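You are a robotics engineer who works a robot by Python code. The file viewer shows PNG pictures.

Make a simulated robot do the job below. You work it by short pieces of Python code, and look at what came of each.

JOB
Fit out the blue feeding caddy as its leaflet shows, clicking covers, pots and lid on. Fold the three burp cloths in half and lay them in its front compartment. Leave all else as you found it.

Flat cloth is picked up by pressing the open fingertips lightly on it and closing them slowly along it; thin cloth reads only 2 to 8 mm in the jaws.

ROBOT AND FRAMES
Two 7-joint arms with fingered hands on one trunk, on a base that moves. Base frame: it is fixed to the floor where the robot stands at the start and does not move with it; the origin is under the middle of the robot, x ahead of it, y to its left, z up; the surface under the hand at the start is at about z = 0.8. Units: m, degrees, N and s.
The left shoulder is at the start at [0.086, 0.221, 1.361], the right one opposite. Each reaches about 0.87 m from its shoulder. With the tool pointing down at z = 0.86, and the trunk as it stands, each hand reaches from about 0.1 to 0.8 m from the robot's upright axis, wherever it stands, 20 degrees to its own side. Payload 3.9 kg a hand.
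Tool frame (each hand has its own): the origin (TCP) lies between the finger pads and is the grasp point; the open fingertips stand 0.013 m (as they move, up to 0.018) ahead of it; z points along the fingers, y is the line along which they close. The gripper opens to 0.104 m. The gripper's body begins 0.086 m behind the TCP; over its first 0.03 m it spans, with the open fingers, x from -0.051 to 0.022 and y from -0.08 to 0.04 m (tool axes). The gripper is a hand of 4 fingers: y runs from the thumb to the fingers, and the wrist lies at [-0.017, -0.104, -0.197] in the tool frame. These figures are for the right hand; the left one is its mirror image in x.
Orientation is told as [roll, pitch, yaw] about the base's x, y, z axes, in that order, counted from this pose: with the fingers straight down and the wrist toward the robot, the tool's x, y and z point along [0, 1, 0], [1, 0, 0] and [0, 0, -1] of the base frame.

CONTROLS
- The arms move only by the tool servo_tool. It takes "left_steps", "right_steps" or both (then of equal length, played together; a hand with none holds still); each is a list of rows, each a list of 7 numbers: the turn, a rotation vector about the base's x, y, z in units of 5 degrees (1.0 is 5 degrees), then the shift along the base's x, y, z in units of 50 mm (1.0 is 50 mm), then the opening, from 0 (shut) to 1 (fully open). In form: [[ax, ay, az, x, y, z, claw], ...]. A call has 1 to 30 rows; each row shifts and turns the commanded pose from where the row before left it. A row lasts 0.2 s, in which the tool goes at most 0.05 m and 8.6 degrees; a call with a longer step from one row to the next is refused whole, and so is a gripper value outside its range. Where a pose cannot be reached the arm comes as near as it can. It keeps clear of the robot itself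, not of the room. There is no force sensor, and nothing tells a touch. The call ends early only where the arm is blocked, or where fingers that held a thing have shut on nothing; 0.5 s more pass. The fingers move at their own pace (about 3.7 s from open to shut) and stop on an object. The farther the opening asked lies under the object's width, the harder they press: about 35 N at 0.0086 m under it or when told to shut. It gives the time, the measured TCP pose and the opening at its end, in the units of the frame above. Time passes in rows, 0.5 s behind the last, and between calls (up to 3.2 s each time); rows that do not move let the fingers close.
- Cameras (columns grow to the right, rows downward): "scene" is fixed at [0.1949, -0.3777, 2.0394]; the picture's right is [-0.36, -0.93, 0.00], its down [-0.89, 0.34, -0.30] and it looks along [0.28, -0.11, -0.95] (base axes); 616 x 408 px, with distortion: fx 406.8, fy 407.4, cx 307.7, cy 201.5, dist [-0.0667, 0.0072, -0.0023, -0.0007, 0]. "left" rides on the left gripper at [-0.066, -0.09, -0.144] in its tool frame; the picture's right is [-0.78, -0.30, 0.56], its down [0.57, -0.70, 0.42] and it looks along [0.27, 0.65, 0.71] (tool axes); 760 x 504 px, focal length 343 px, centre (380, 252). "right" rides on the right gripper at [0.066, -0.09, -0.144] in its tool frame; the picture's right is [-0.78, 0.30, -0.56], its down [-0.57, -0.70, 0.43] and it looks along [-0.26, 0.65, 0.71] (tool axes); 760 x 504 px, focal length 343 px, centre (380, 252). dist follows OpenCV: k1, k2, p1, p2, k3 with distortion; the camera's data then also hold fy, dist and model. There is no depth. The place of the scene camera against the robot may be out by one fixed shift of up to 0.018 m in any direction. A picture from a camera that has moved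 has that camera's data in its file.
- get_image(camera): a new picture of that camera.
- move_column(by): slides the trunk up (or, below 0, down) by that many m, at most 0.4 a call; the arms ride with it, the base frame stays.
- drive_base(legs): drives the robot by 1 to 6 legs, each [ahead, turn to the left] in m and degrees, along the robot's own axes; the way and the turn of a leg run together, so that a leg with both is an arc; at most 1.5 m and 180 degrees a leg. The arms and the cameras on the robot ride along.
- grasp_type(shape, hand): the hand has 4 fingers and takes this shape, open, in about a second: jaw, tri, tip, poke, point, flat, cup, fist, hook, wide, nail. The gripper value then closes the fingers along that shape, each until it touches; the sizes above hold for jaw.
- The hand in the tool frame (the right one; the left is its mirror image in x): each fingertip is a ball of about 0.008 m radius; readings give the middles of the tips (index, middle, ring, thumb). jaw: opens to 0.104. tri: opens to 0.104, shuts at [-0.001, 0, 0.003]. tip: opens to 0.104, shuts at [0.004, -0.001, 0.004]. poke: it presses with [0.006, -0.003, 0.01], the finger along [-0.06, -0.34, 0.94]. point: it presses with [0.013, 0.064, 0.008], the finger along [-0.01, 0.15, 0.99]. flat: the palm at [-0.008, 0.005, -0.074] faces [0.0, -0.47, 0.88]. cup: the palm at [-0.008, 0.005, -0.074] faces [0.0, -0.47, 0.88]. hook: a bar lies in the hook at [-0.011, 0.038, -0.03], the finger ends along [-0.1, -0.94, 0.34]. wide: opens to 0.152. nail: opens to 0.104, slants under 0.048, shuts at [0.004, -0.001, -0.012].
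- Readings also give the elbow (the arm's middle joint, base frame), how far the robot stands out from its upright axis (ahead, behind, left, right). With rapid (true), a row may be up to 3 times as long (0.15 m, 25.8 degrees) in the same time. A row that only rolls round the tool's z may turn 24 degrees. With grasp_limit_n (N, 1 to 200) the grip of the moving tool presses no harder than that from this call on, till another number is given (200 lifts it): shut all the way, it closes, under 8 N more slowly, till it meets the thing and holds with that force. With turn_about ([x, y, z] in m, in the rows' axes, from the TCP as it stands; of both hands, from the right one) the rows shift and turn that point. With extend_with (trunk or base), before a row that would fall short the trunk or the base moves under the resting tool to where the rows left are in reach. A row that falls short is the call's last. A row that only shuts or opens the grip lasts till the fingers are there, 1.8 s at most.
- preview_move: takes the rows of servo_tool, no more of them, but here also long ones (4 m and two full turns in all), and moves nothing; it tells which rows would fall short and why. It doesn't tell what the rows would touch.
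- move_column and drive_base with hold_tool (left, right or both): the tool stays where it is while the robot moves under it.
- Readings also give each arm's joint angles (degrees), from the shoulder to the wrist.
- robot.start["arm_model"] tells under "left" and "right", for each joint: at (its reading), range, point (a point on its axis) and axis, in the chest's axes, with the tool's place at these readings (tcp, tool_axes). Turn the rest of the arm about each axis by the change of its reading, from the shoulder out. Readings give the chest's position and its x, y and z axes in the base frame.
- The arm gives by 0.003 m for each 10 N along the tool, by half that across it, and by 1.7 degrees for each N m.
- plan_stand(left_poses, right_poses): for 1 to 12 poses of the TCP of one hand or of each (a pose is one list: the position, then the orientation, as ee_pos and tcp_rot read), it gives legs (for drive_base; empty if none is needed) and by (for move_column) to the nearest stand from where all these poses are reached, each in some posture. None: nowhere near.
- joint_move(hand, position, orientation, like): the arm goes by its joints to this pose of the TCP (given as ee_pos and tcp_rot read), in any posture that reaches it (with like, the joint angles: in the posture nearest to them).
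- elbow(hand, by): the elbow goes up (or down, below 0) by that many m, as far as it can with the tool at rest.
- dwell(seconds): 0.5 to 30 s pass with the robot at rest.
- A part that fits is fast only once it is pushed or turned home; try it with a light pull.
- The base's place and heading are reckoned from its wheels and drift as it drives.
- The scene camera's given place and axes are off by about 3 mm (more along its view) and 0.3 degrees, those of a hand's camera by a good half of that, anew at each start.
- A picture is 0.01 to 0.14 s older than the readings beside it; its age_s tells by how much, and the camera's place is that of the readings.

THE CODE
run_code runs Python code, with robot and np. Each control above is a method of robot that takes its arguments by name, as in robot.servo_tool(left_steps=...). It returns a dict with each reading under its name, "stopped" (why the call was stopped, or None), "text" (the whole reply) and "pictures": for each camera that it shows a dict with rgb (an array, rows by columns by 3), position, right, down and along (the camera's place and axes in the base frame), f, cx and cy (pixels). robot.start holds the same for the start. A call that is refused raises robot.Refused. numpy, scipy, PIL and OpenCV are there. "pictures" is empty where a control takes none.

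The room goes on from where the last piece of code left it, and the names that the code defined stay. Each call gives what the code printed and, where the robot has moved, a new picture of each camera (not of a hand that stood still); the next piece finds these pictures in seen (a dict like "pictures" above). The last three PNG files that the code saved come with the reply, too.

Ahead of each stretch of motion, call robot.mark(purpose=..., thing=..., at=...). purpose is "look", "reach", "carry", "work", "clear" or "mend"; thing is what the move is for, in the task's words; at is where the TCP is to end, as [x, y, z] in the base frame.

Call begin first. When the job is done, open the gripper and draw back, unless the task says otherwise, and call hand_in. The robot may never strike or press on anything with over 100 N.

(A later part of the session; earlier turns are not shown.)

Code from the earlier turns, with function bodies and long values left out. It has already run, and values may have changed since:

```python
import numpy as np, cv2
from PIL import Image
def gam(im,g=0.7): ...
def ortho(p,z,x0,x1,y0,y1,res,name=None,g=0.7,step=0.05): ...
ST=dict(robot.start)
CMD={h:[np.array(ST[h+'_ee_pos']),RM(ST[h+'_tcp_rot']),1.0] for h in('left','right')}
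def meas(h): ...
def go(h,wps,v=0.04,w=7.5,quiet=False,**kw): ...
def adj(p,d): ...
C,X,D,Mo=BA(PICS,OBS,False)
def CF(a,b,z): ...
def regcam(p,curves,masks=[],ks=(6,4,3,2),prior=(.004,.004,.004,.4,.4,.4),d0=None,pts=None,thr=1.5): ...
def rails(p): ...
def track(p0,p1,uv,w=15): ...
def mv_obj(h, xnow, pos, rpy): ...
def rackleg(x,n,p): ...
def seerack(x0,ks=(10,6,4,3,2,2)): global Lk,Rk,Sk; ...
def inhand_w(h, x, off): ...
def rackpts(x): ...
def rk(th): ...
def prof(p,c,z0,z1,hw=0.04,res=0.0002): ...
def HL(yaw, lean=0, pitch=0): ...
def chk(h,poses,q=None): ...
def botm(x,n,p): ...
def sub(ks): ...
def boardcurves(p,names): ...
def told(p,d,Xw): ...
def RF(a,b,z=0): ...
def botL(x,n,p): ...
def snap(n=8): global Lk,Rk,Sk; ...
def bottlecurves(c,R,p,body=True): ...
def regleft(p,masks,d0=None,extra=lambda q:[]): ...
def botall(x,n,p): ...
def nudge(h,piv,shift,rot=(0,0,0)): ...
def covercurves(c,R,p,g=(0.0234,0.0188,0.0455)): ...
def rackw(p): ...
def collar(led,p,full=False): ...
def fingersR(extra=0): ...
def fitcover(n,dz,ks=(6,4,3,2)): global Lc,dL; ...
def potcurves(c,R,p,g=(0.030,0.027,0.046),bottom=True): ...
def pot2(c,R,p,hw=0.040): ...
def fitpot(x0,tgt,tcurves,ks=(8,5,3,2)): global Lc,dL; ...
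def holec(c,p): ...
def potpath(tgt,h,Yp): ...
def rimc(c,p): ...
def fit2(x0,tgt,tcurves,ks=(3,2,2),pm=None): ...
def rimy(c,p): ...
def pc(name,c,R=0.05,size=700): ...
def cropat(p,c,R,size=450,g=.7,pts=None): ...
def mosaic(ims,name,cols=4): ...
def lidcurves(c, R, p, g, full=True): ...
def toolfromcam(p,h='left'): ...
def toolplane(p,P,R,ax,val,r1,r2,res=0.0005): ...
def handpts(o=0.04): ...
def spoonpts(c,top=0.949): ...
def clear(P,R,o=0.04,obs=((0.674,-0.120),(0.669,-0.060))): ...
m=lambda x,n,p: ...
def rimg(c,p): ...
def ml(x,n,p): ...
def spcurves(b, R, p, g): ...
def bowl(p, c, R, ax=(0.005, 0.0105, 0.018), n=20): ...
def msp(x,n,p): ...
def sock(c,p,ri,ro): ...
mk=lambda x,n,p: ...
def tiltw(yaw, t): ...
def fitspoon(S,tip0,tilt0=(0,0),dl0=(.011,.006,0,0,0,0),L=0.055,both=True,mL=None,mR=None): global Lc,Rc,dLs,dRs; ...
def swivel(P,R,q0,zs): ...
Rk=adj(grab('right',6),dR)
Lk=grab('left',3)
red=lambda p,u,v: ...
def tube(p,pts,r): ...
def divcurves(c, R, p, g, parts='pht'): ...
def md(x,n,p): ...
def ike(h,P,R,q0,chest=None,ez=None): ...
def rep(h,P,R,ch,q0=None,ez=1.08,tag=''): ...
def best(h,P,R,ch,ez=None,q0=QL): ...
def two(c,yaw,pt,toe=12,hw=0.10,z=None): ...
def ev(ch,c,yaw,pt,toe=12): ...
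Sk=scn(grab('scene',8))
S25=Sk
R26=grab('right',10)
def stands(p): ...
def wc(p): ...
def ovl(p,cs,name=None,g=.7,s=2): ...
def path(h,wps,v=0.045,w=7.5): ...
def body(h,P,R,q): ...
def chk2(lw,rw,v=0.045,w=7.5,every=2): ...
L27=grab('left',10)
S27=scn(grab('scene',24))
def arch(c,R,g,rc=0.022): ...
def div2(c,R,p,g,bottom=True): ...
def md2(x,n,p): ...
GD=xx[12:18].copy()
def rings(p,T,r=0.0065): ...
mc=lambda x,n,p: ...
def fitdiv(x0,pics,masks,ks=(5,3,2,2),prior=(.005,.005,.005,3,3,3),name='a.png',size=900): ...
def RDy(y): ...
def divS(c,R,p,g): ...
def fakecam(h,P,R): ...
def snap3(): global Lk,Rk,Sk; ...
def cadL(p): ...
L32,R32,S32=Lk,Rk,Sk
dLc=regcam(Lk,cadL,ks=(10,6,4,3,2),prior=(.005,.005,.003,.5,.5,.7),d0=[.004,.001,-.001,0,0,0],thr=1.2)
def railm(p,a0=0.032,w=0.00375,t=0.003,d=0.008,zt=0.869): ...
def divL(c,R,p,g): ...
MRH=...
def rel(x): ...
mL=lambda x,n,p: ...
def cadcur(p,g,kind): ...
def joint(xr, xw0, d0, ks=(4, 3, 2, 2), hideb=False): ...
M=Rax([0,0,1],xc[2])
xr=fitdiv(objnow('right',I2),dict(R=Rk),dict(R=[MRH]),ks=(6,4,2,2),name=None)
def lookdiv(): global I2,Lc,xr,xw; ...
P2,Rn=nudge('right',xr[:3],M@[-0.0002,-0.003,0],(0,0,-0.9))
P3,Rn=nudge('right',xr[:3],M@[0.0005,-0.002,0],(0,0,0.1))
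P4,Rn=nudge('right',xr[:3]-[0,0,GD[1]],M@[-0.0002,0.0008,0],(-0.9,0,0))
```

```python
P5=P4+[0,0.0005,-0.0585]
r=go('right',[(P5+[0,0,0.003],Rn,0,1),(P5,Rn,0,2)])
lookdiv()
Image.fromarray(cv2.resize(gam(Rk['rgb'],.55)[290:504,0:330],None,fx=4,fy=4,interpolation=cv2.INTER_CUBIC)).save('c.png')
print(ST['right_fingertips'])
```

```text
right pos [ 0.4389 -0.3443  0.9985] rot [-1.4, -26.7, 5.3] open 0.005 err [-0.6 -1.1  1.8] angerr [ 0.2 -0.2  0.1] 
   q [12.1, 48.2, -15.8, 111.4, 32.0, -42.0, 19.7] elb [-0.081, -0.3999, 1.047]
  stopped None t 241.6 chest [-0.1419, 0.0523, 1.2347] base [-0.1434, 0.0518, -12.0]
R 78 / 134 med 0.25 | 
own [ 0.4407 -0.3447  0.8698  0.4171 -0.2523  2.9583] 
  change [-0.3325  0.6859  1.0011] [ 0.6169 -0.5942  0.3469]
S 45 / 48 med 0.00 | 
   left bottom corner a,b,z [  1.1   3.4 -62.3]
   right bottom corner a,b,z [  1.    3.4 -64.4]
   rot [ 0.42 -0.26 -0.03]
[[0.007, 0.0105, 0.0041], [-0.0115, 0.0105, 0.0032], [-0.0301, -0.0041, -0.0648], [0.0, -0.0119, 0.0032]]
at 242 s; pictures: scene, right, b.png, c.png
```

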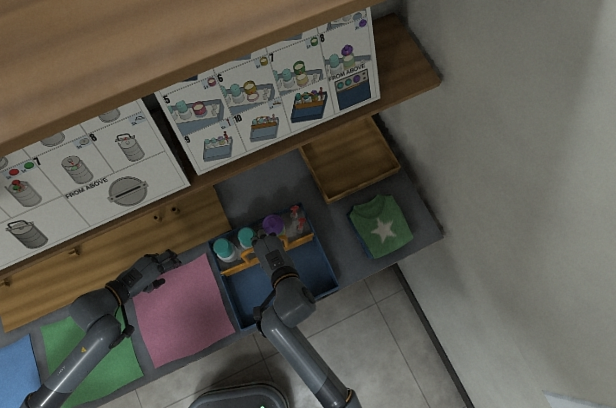

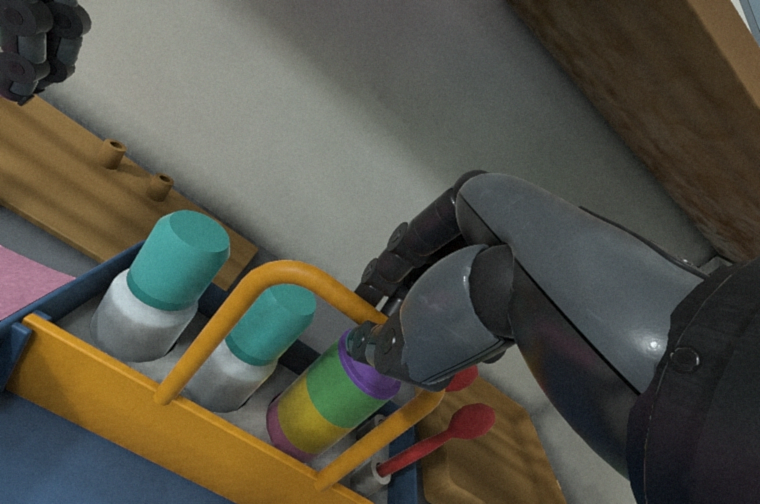

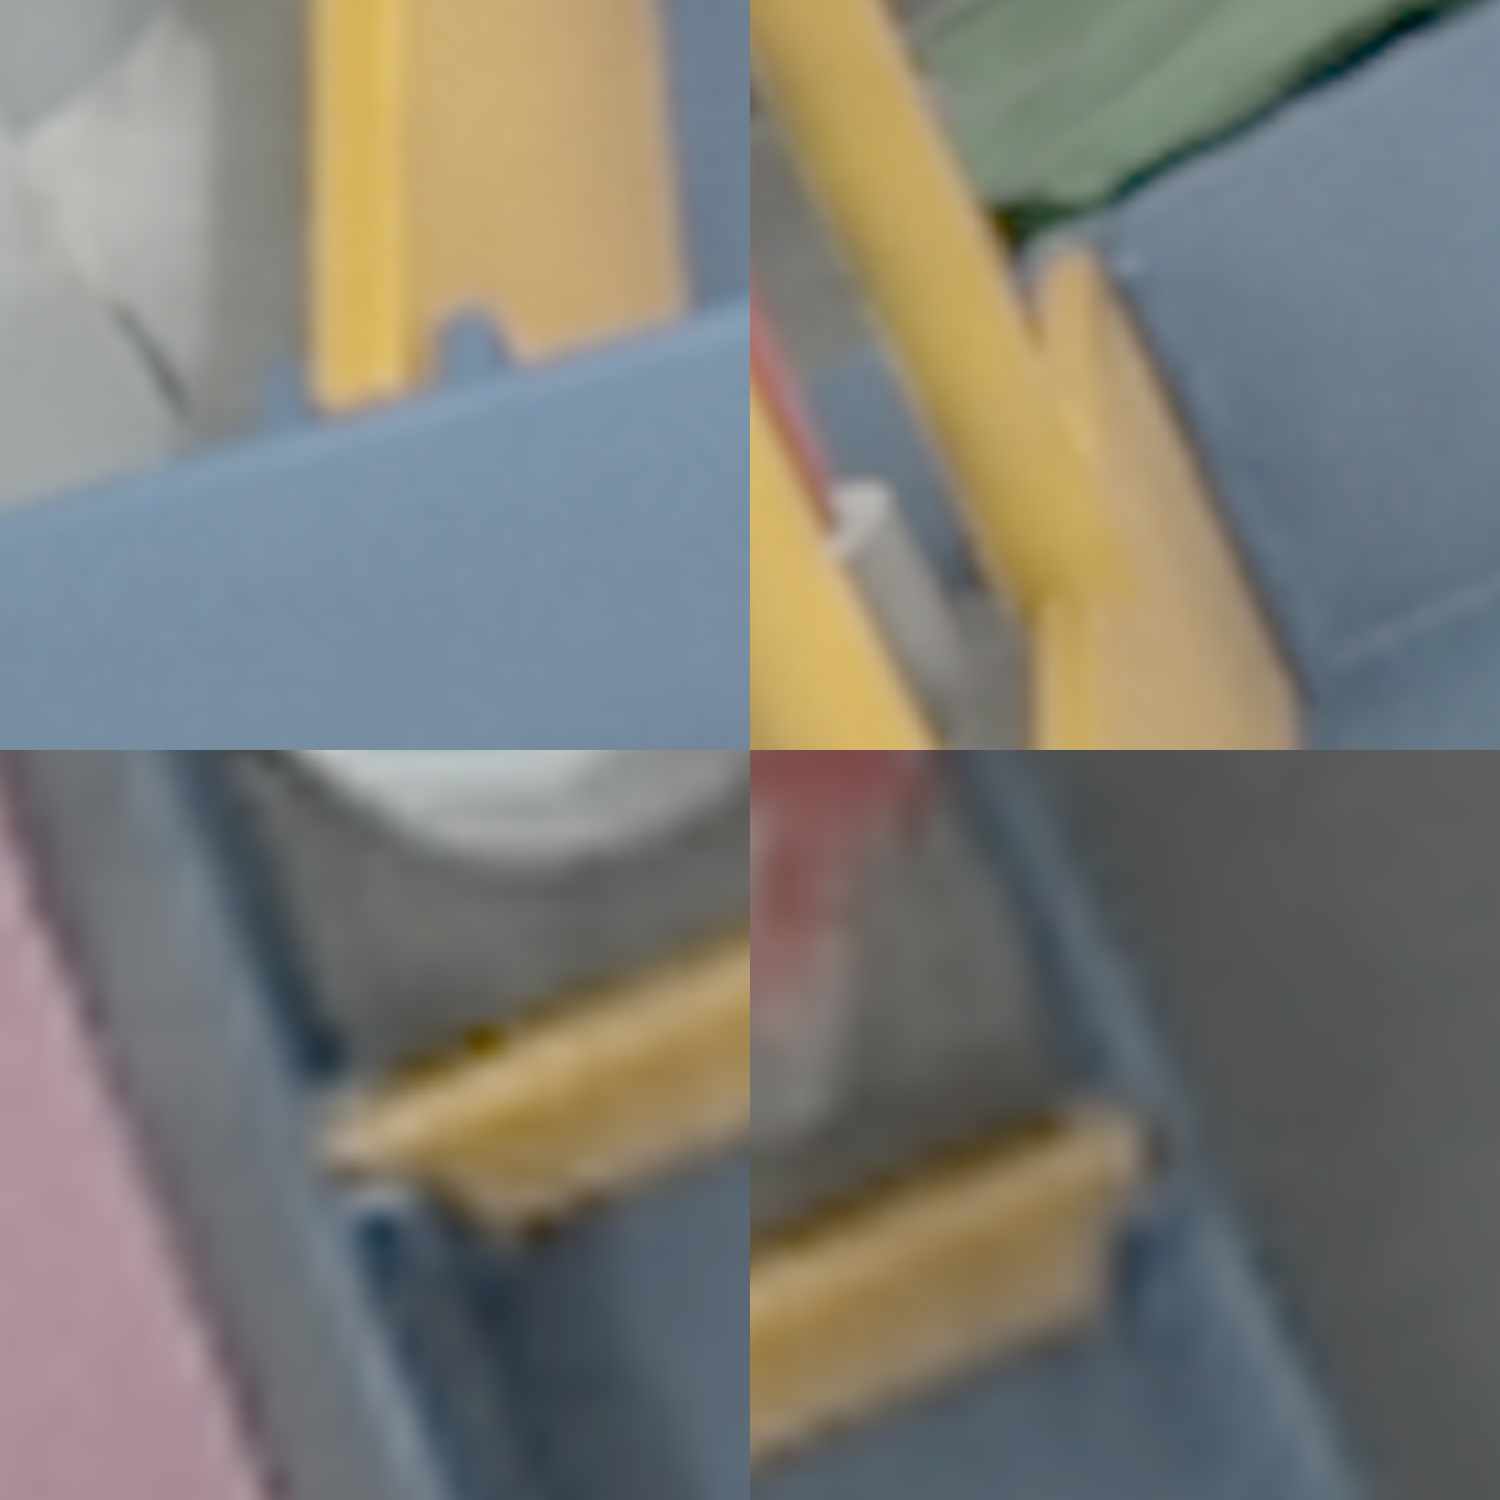

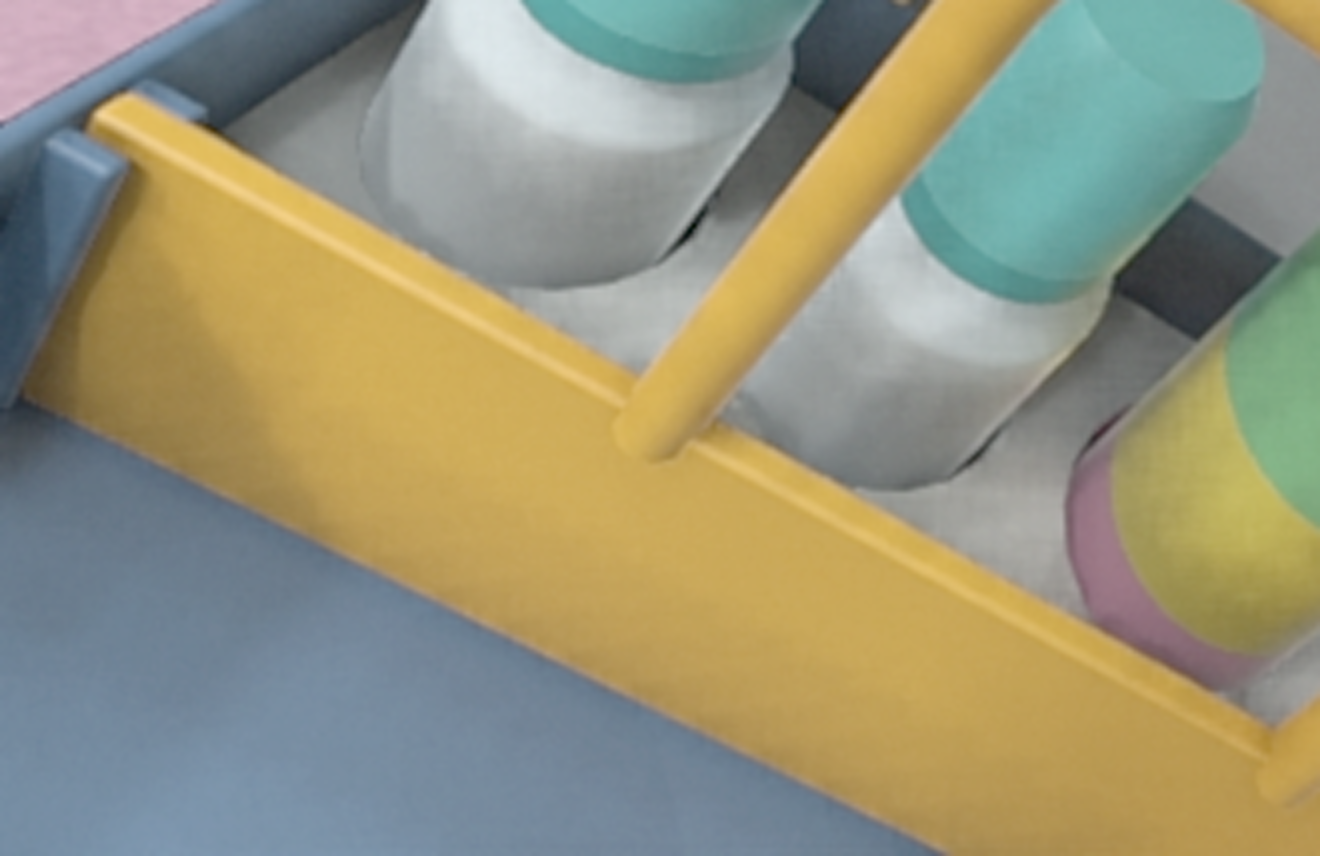

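```python
Lprev=Lk
hz=np.r_[Rn[:2,2],0]/np.linalg.norm(Rn[:2,2])
r=go('right',[(P5+hz*0.002-[0,0,0.0105],Rn,0,3)],grasp_limit_n=35)
lookdiv(); print(ST['right_fingertips'])
Image.fromarray(cv2.resize(gam(Rk['rgb'],.55)[290:504,0:330],None,fx=4,fy=4,interpolation=cv2.INTER_CUBIC)).save('c.png')
```

```text
right pos [ 0.4405 -0.3436  0.9867] rot [-1.3, -26.6, 5.1] open 0.0004 err [-1.  -0.4  0.5] angerr [ 0.3 -0.1 -0. ] 
   q [11.8, 47.1, -16.5, 110.3, 30.8, -40.9, 19.6] elb [-0.081, -0.396, 1.0429]
  stopped None t 243.4 chest [-0.1415, 0.0521, 1.2346] base [-0.1434, 0.0518, -12.0]
R 67 / 134 med 0.21 | 
own [ 0.4421 -0.3463  0.8631 -1.2277 -2.1104  2.6558] 
  change [ 0.0854 -2.4868  5.0794] [-1.7301 -1.9617 -0.1471]
S 43 / 48 med 0.02 | 
   left bottom corner a,b,z [  2.9  -2.  -73.3]
   right bottom corner a,b,z [  3.1  -1.9 -67. ]
   rot [-1.24 -0.42  0.05]
[[0.0062, 0.0054, 0.003], [-0.0111, 0.0023, 0.0004], [-0.03, -0.0038, -0.0656], [-0.0002, -0.0012, -0.0002]]
at 243 s; pictures: scene, right, b.png, c.png
```

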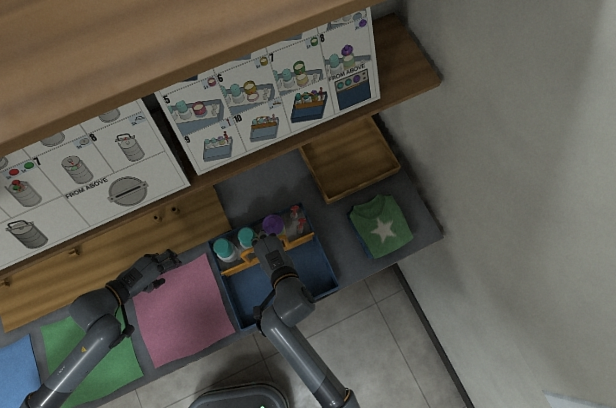

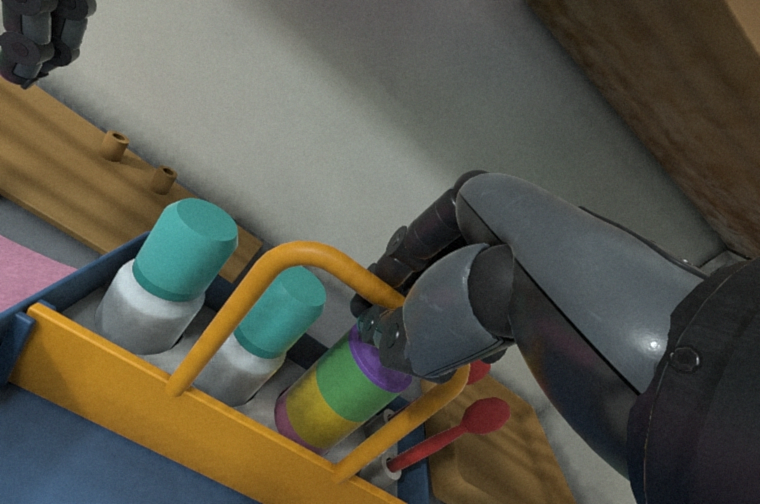

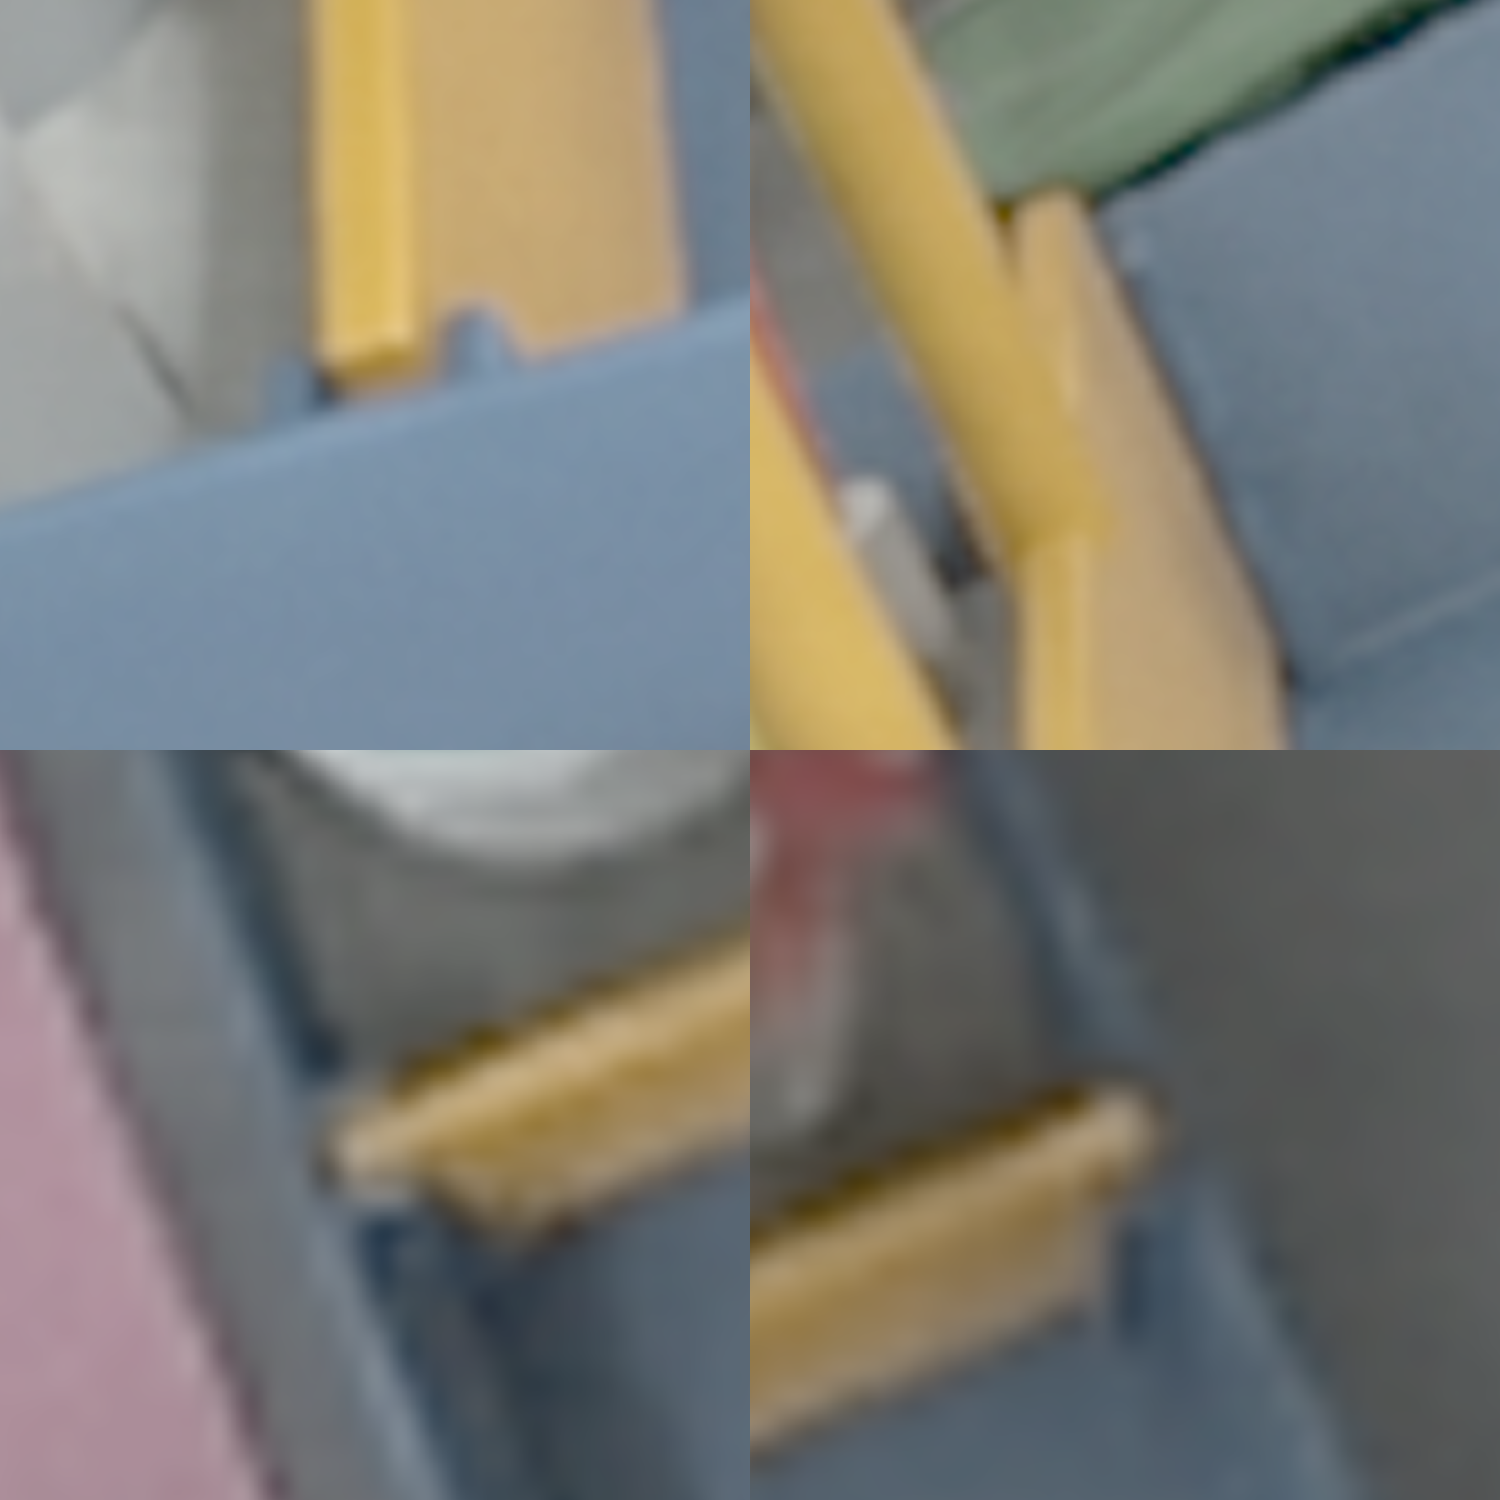

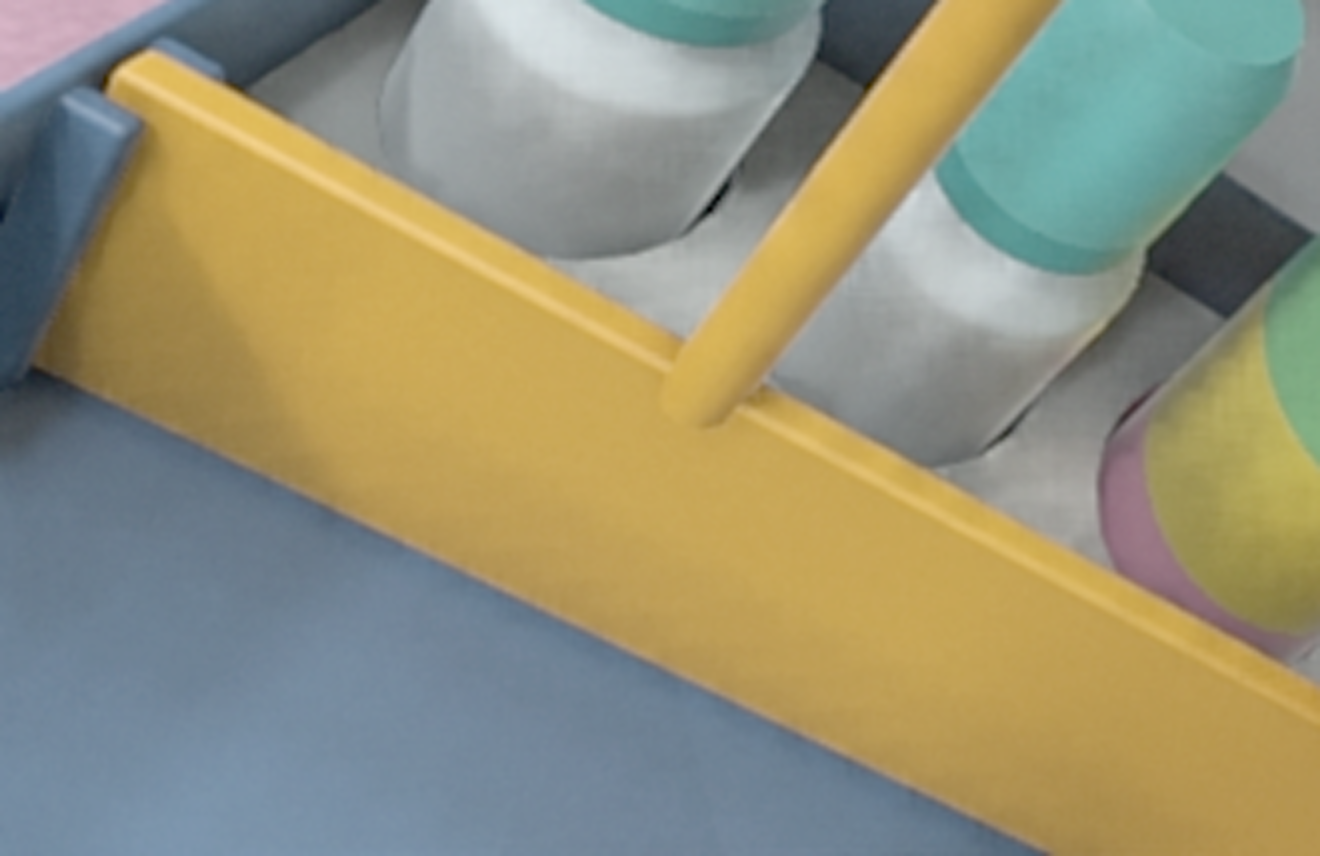

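```python
robot.mark(purpose='mend',thing='orange divider',at=list(map(float,P5+[0,0,0.02])))
Pc=CMD['right'][0].copy()
Rp2=HL(4.0,0,-16)
r=go('right',[(Pc-[0,0,0.003],None,0.12,1),(None,None,0.24,1),(None,None,0.24,1),(P5+[-0.004,0,0.008],Rn,0.24,1),(P5+[-0.003,0,0.021],Rp2,0.24,2)])
snap3(); Lc=adj(Lk,dLc)
xq=fitdiv(np.r_[0.4407,-0.3455,0.869,0,0,2.8],dict(R=Rk),dict(R=[MRH]),ks=(8,5,3,2),name=None); print(xq)
mosaic([cropat(Lc,CF(0.032,0.14,0.87),0.025,750,.5),cropat(Lc,CF(0.032,-0.14,0.855),0.045,750,.45),cropat(Rk,CF(0.032,0.125,0.85)+[.004,.003,0],0.045,750,.5),cropat(Rk,CF(0.032,-0.135,0.85)+[.004,.003,0],0.06,750,.5)],'b.png',2)
```

```text
right pos [ 0.4349 -0.3433  1.019 ] rot [0.4, -15.8, 3.9] open 0.0244 err [-1.6 -0.1  1.3] angerr [0.4 0.2 0. ] 
   q [20.7, 53.5, -17.6, 111.2, 42.7, -56.2, 21.8] elb [-0.0511, -0.4199, 1.0799]
  stopped None t 246.1 chest [-0.1416, 0.0522, 1.2336] base [-0.1434, 0.0518, -12.0]
R 97 / 134 med 0.23 | 
[ 0.4382 -0.3434  0.8702  0.8528 -0.4103  3.0451]
at 246 s; pictures: scene, right, b.png
```

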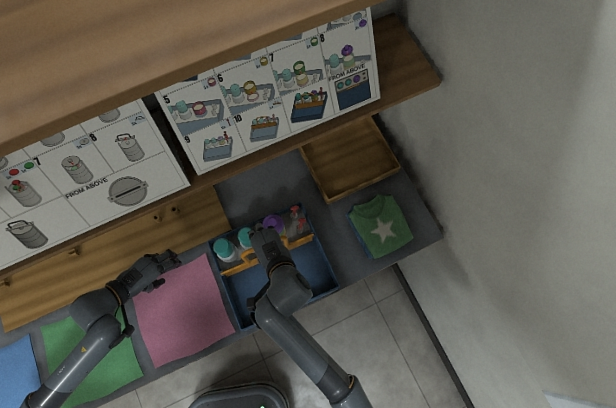

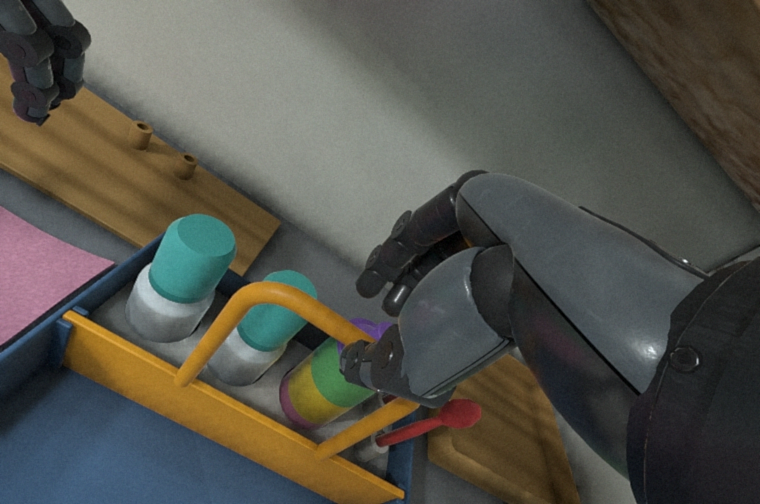

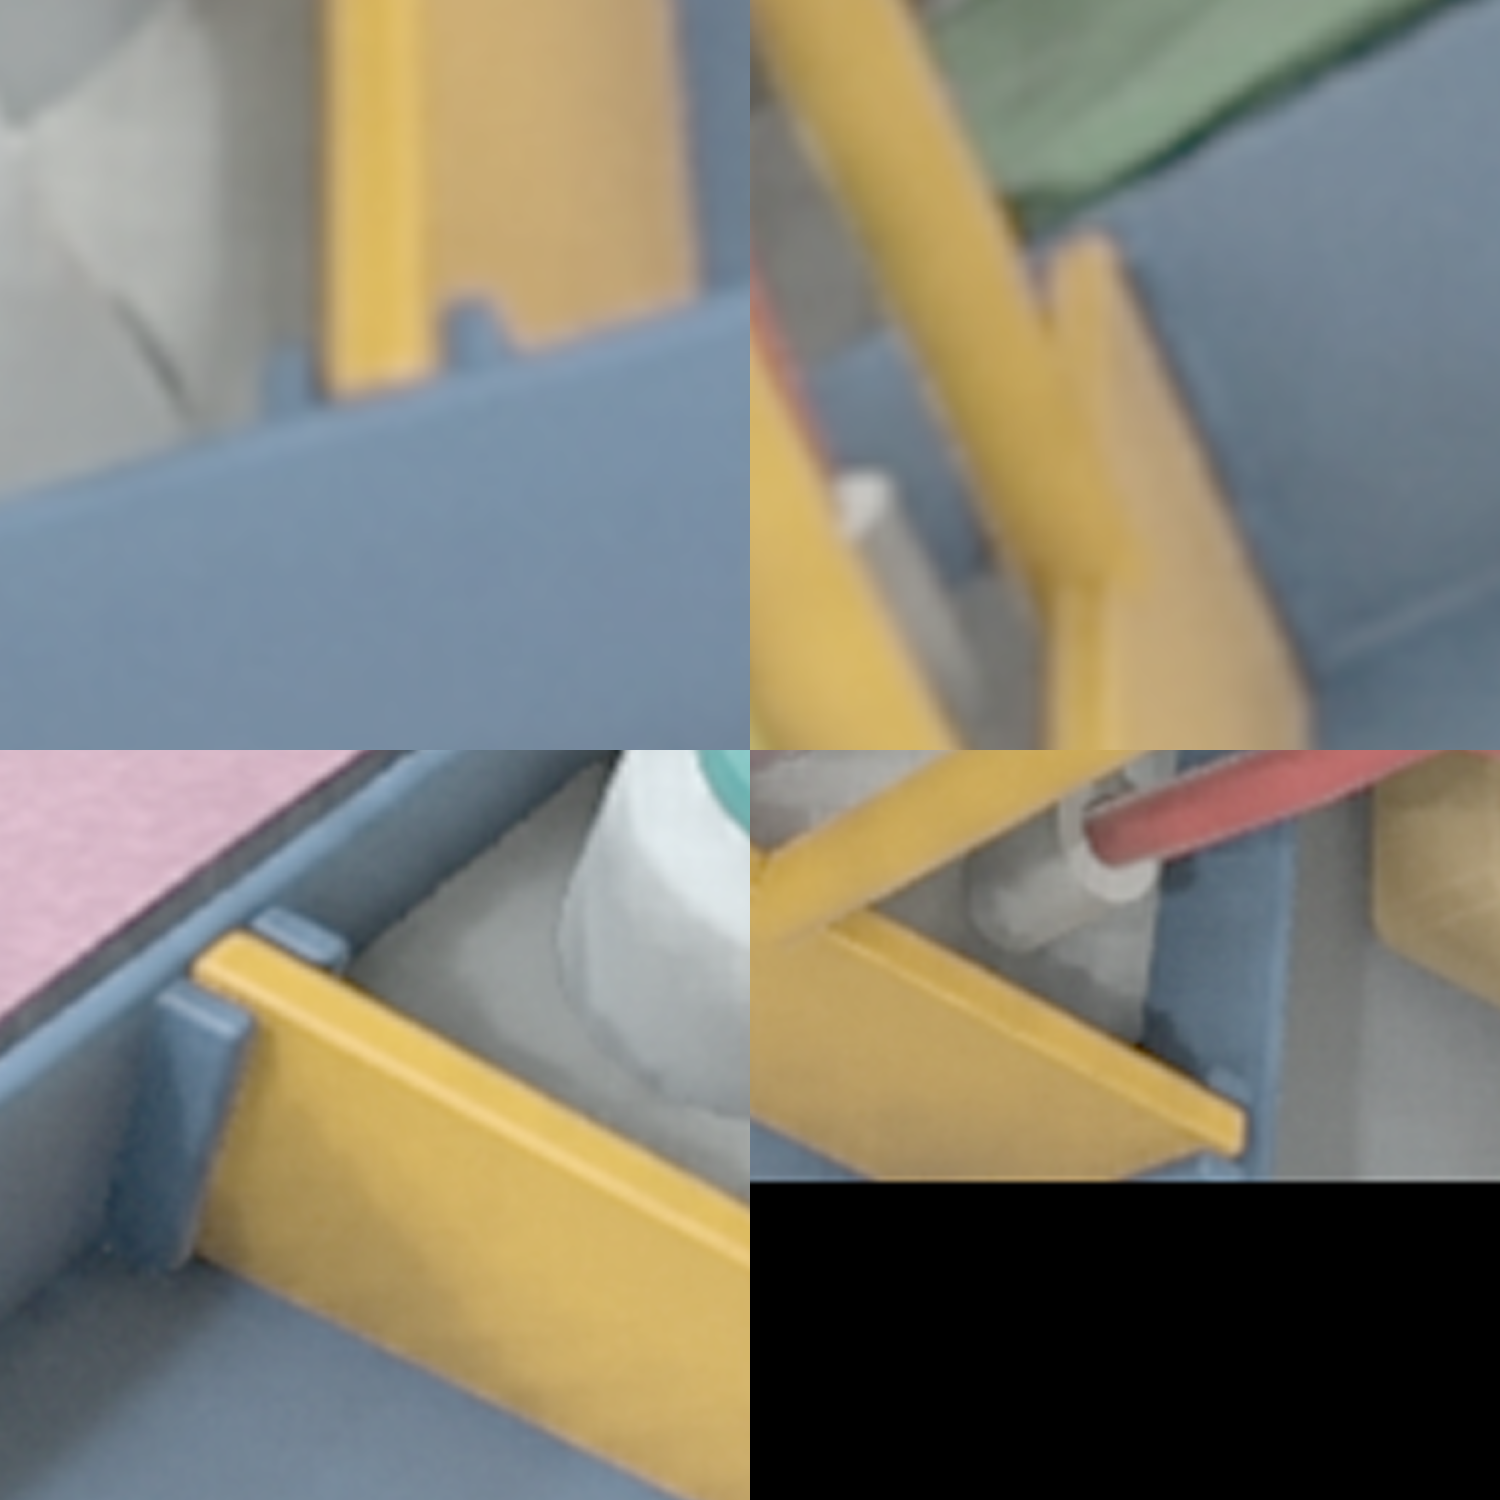

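```python
Lprev=Lk
robot.mark(purpose='work',thing='orange divider',at=[0.436,-0.3445,1.01])
Pp=np.array([0.4358,-0.3442,1.0125])
r=go('right',[(None,None,0,1),(None,None,0,1),(Pp+[0,0,0.002],Rp2,0,1),(Pp+[0.0006,0,-0.006],Rp2,0,2)])
print(ST['right_fingertips'])
snap3(); Lc=adj(Lk,dLc)
mosaic([cropat(Lc,CF(0.032,0.14,0.87),0.025,750,.5),cropat(Lc,CF(0.032,-0.14,0.855),0.045,750,.45),cropat(Rk,meas('right')[0],0.04,750,.5),cropat(Sk,meas('right')[0],0.08,750,.5)],'b.png',2)
```

```text
right pos [ 0.435  -0.3439  1.0133] rot [0.1, -16.5, 4.0] open 0.0 err [-1.4  0.3  6.8] angerr [ 0.1 -0.5  0. ] 
   q [20.0, 53.0, -17.8, 110.7, 41.6, -54.8, 21.5] elb [-0.0531, -0.4181, 1.0771]
  stopped None t 248.3 chest [-0.1428, 0.053, 1.2338] base [-0.1434, 0.0518, -12.0]
[[0.007, 0.0047, 0.0035], [-0.0107, 0.005, 0.0022], [-0.0293, -0.0055, -0.0592], [-0.0007, -0.0041, 0.0035]]
at 248 s; pictures: scene, right, b.png
```

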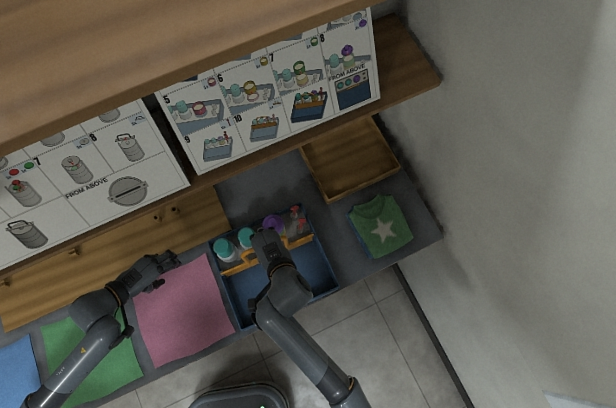

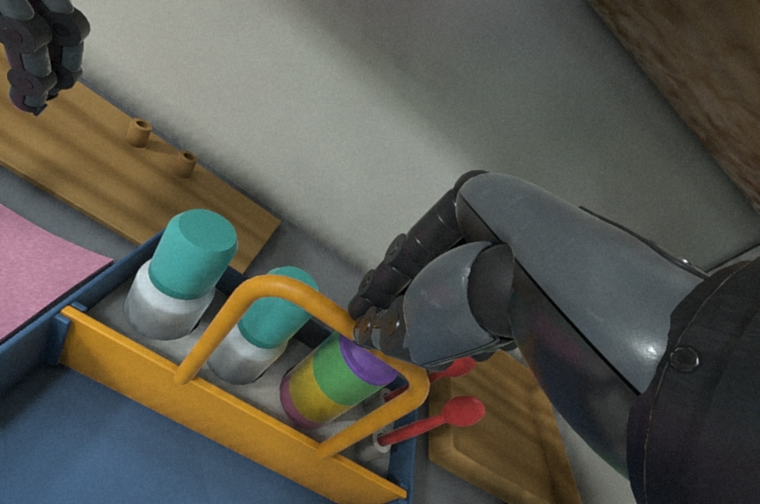

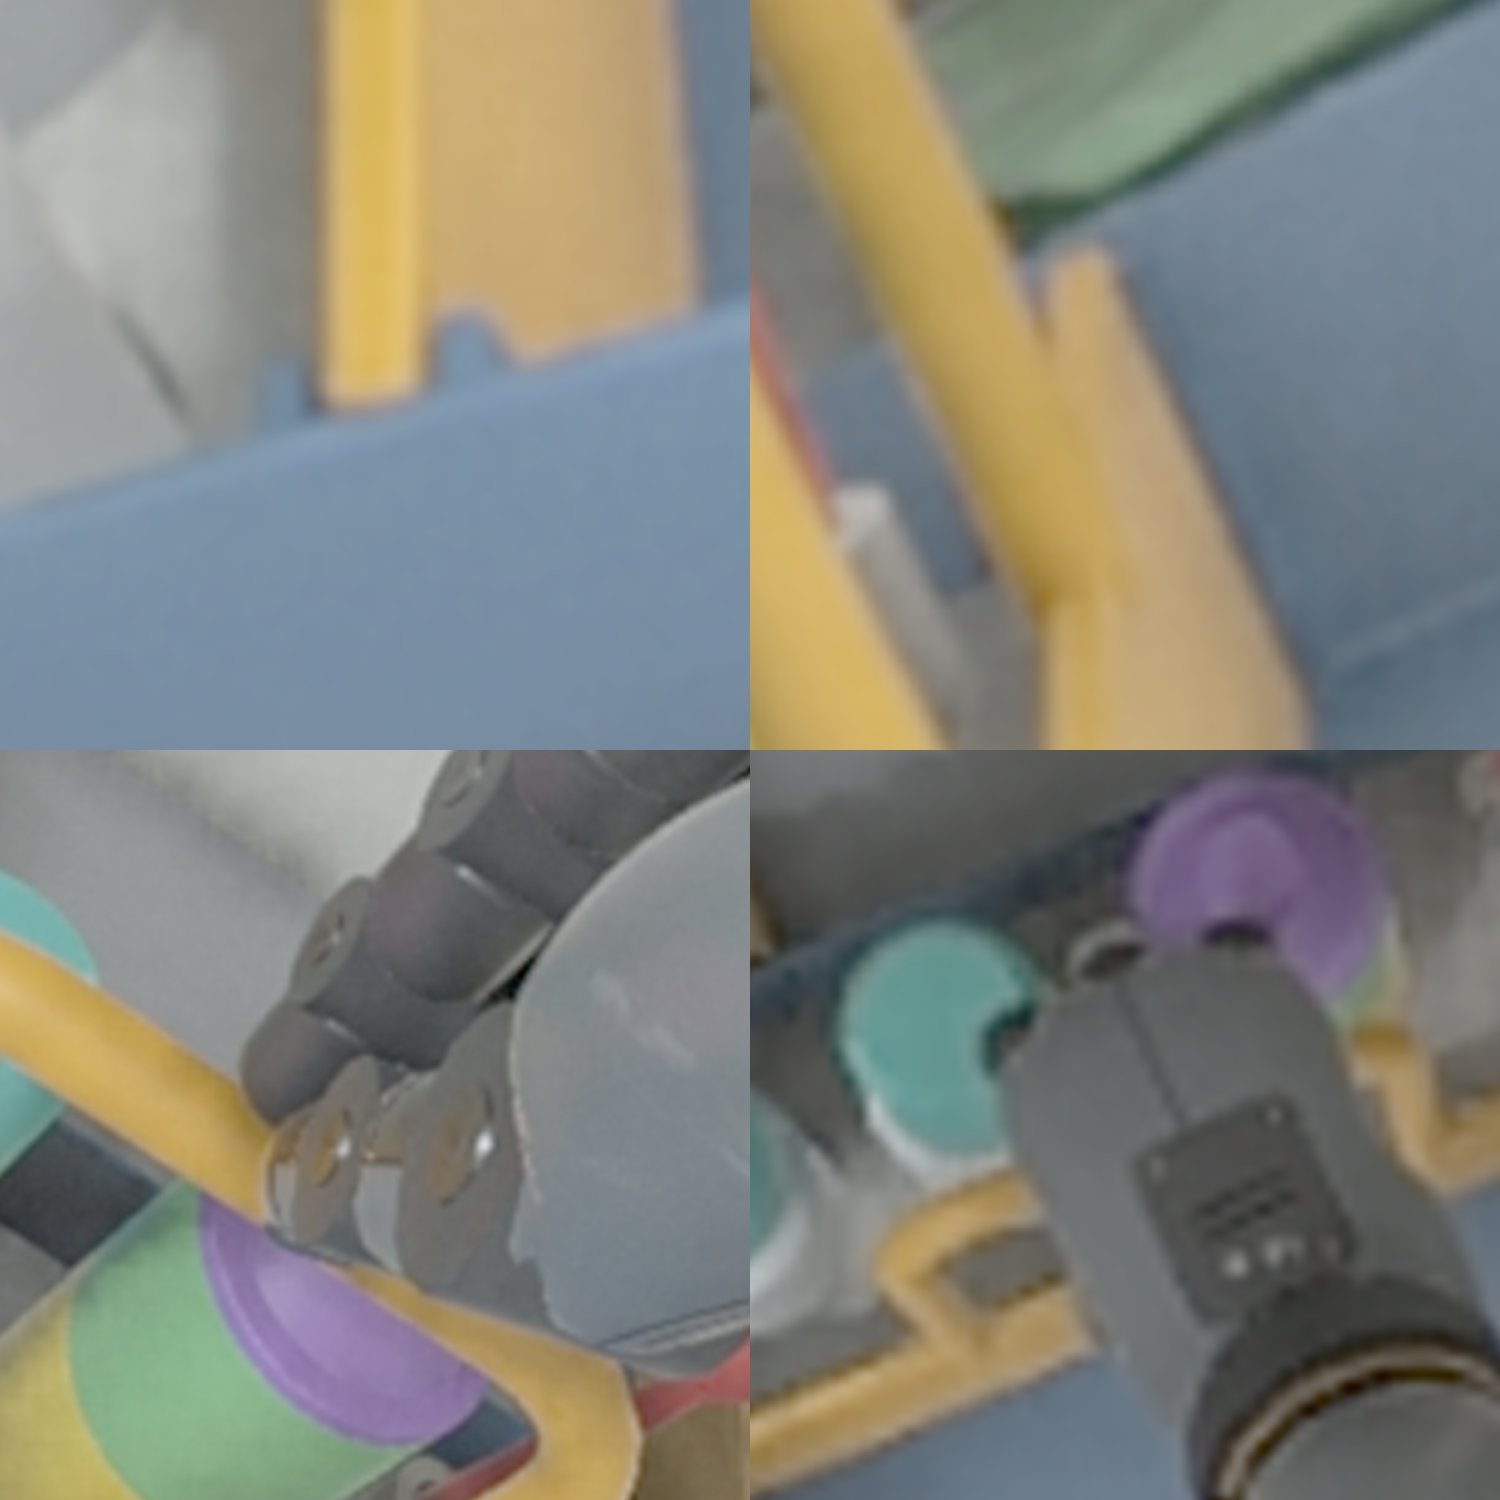

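```python
r=go('right',[(Pp+[0.0013,0,-0.0145],Rp2,0,2)])
print(ST['right_fingertips'])
snap3(); Lc=adj(Lk,dLc)
mosaic([cropat(Lc,CF(0.032,0.14,0.87),0.025,750,.5),cropat(Lc,CF(0.032,-0.14,0.855),0.045,750,.45),cropat(Rk,CF(0.032,0.125,0.85)+[.004,.003,0],0.045,750,.5),cropat(Rk,CF(0.032,-0.135,0.85)+[.004,.003,0],0.06,750,.5)],'b.png',2)
```

```text
right pos [ 0.4362 -0.3438  1.0129] rot [-0.2, -17.1, 4.1] open 0.0 err [-0.9  0.4 14.9] angerr [-0.1 -1.1  0. ] 
   q [20.0, 52.6, -18.1, 110.3, 40.9, -54.0, 21.3] elb [-0.0531, -0.4169, 1.0751]
  stopped None t 249.0 chest [-0.1444, 0.054, 1.2339] base [-0.1434, 0.0518, -12.0]
[[0.0071, 0.0059, 0.0032], [-0.0107, 0.005, 0.0022], [-0.03, -0.0064, -0.0571], [-0.0007, -0.0041, 0.0035]]
at 249 s; pictures: scene, b.png
```

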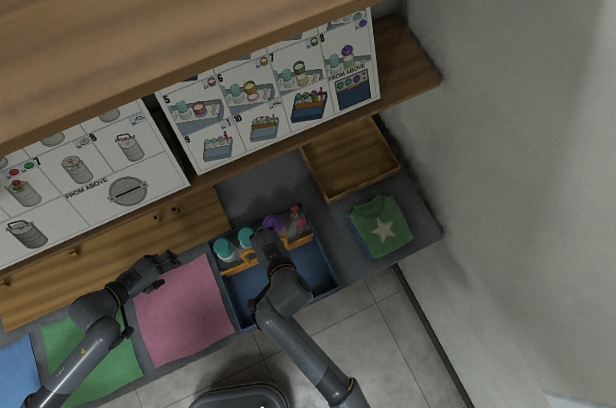

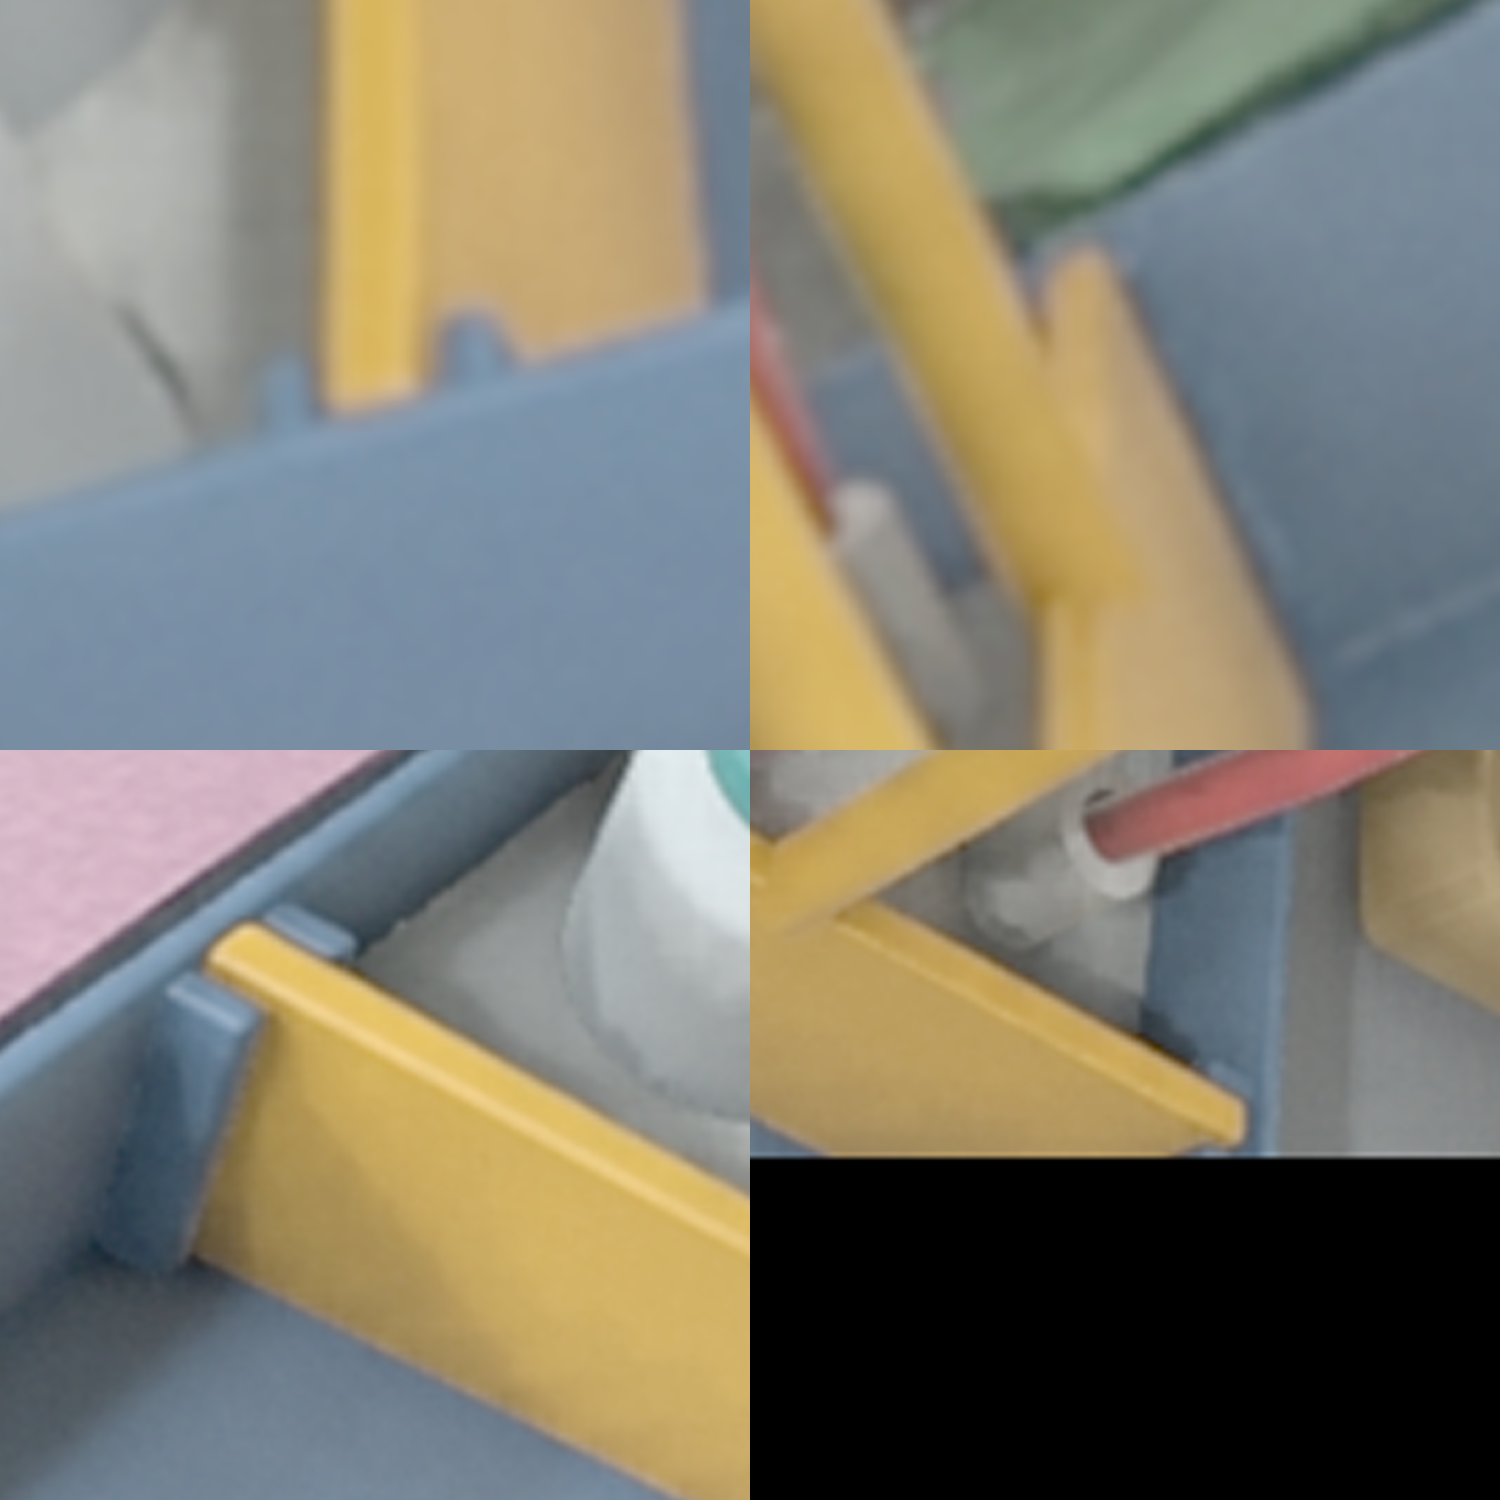

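```python
Z=0.808
ims=[ortho(S27,Z,0.2,0.56,-0.22,0.42,0.0007),ortho(S25,Z,0.2,0.56,-0.22,0.42,0.0007),ortho(C['S'],Z,0.2,0.56,-0.22,0.42,0.0007),ortho(S32,Z,0.2,0.56,-0.22,0.42,0.0007)]
mosaic(ims,'a.png',2)
mosaic([ortho(adj(R26,[0,-0.007,0,0,0,0]),Z,0.16,0.54,0.05,0.72,0.0007),ortho(adj(L27,[0.005,-0.003,0,0,0,0]),Z,0.16,0.54,0.05,0.72,0.0007)],'b.png',1)
```

```text
at 249 s; pictures: a.png, b.png
```

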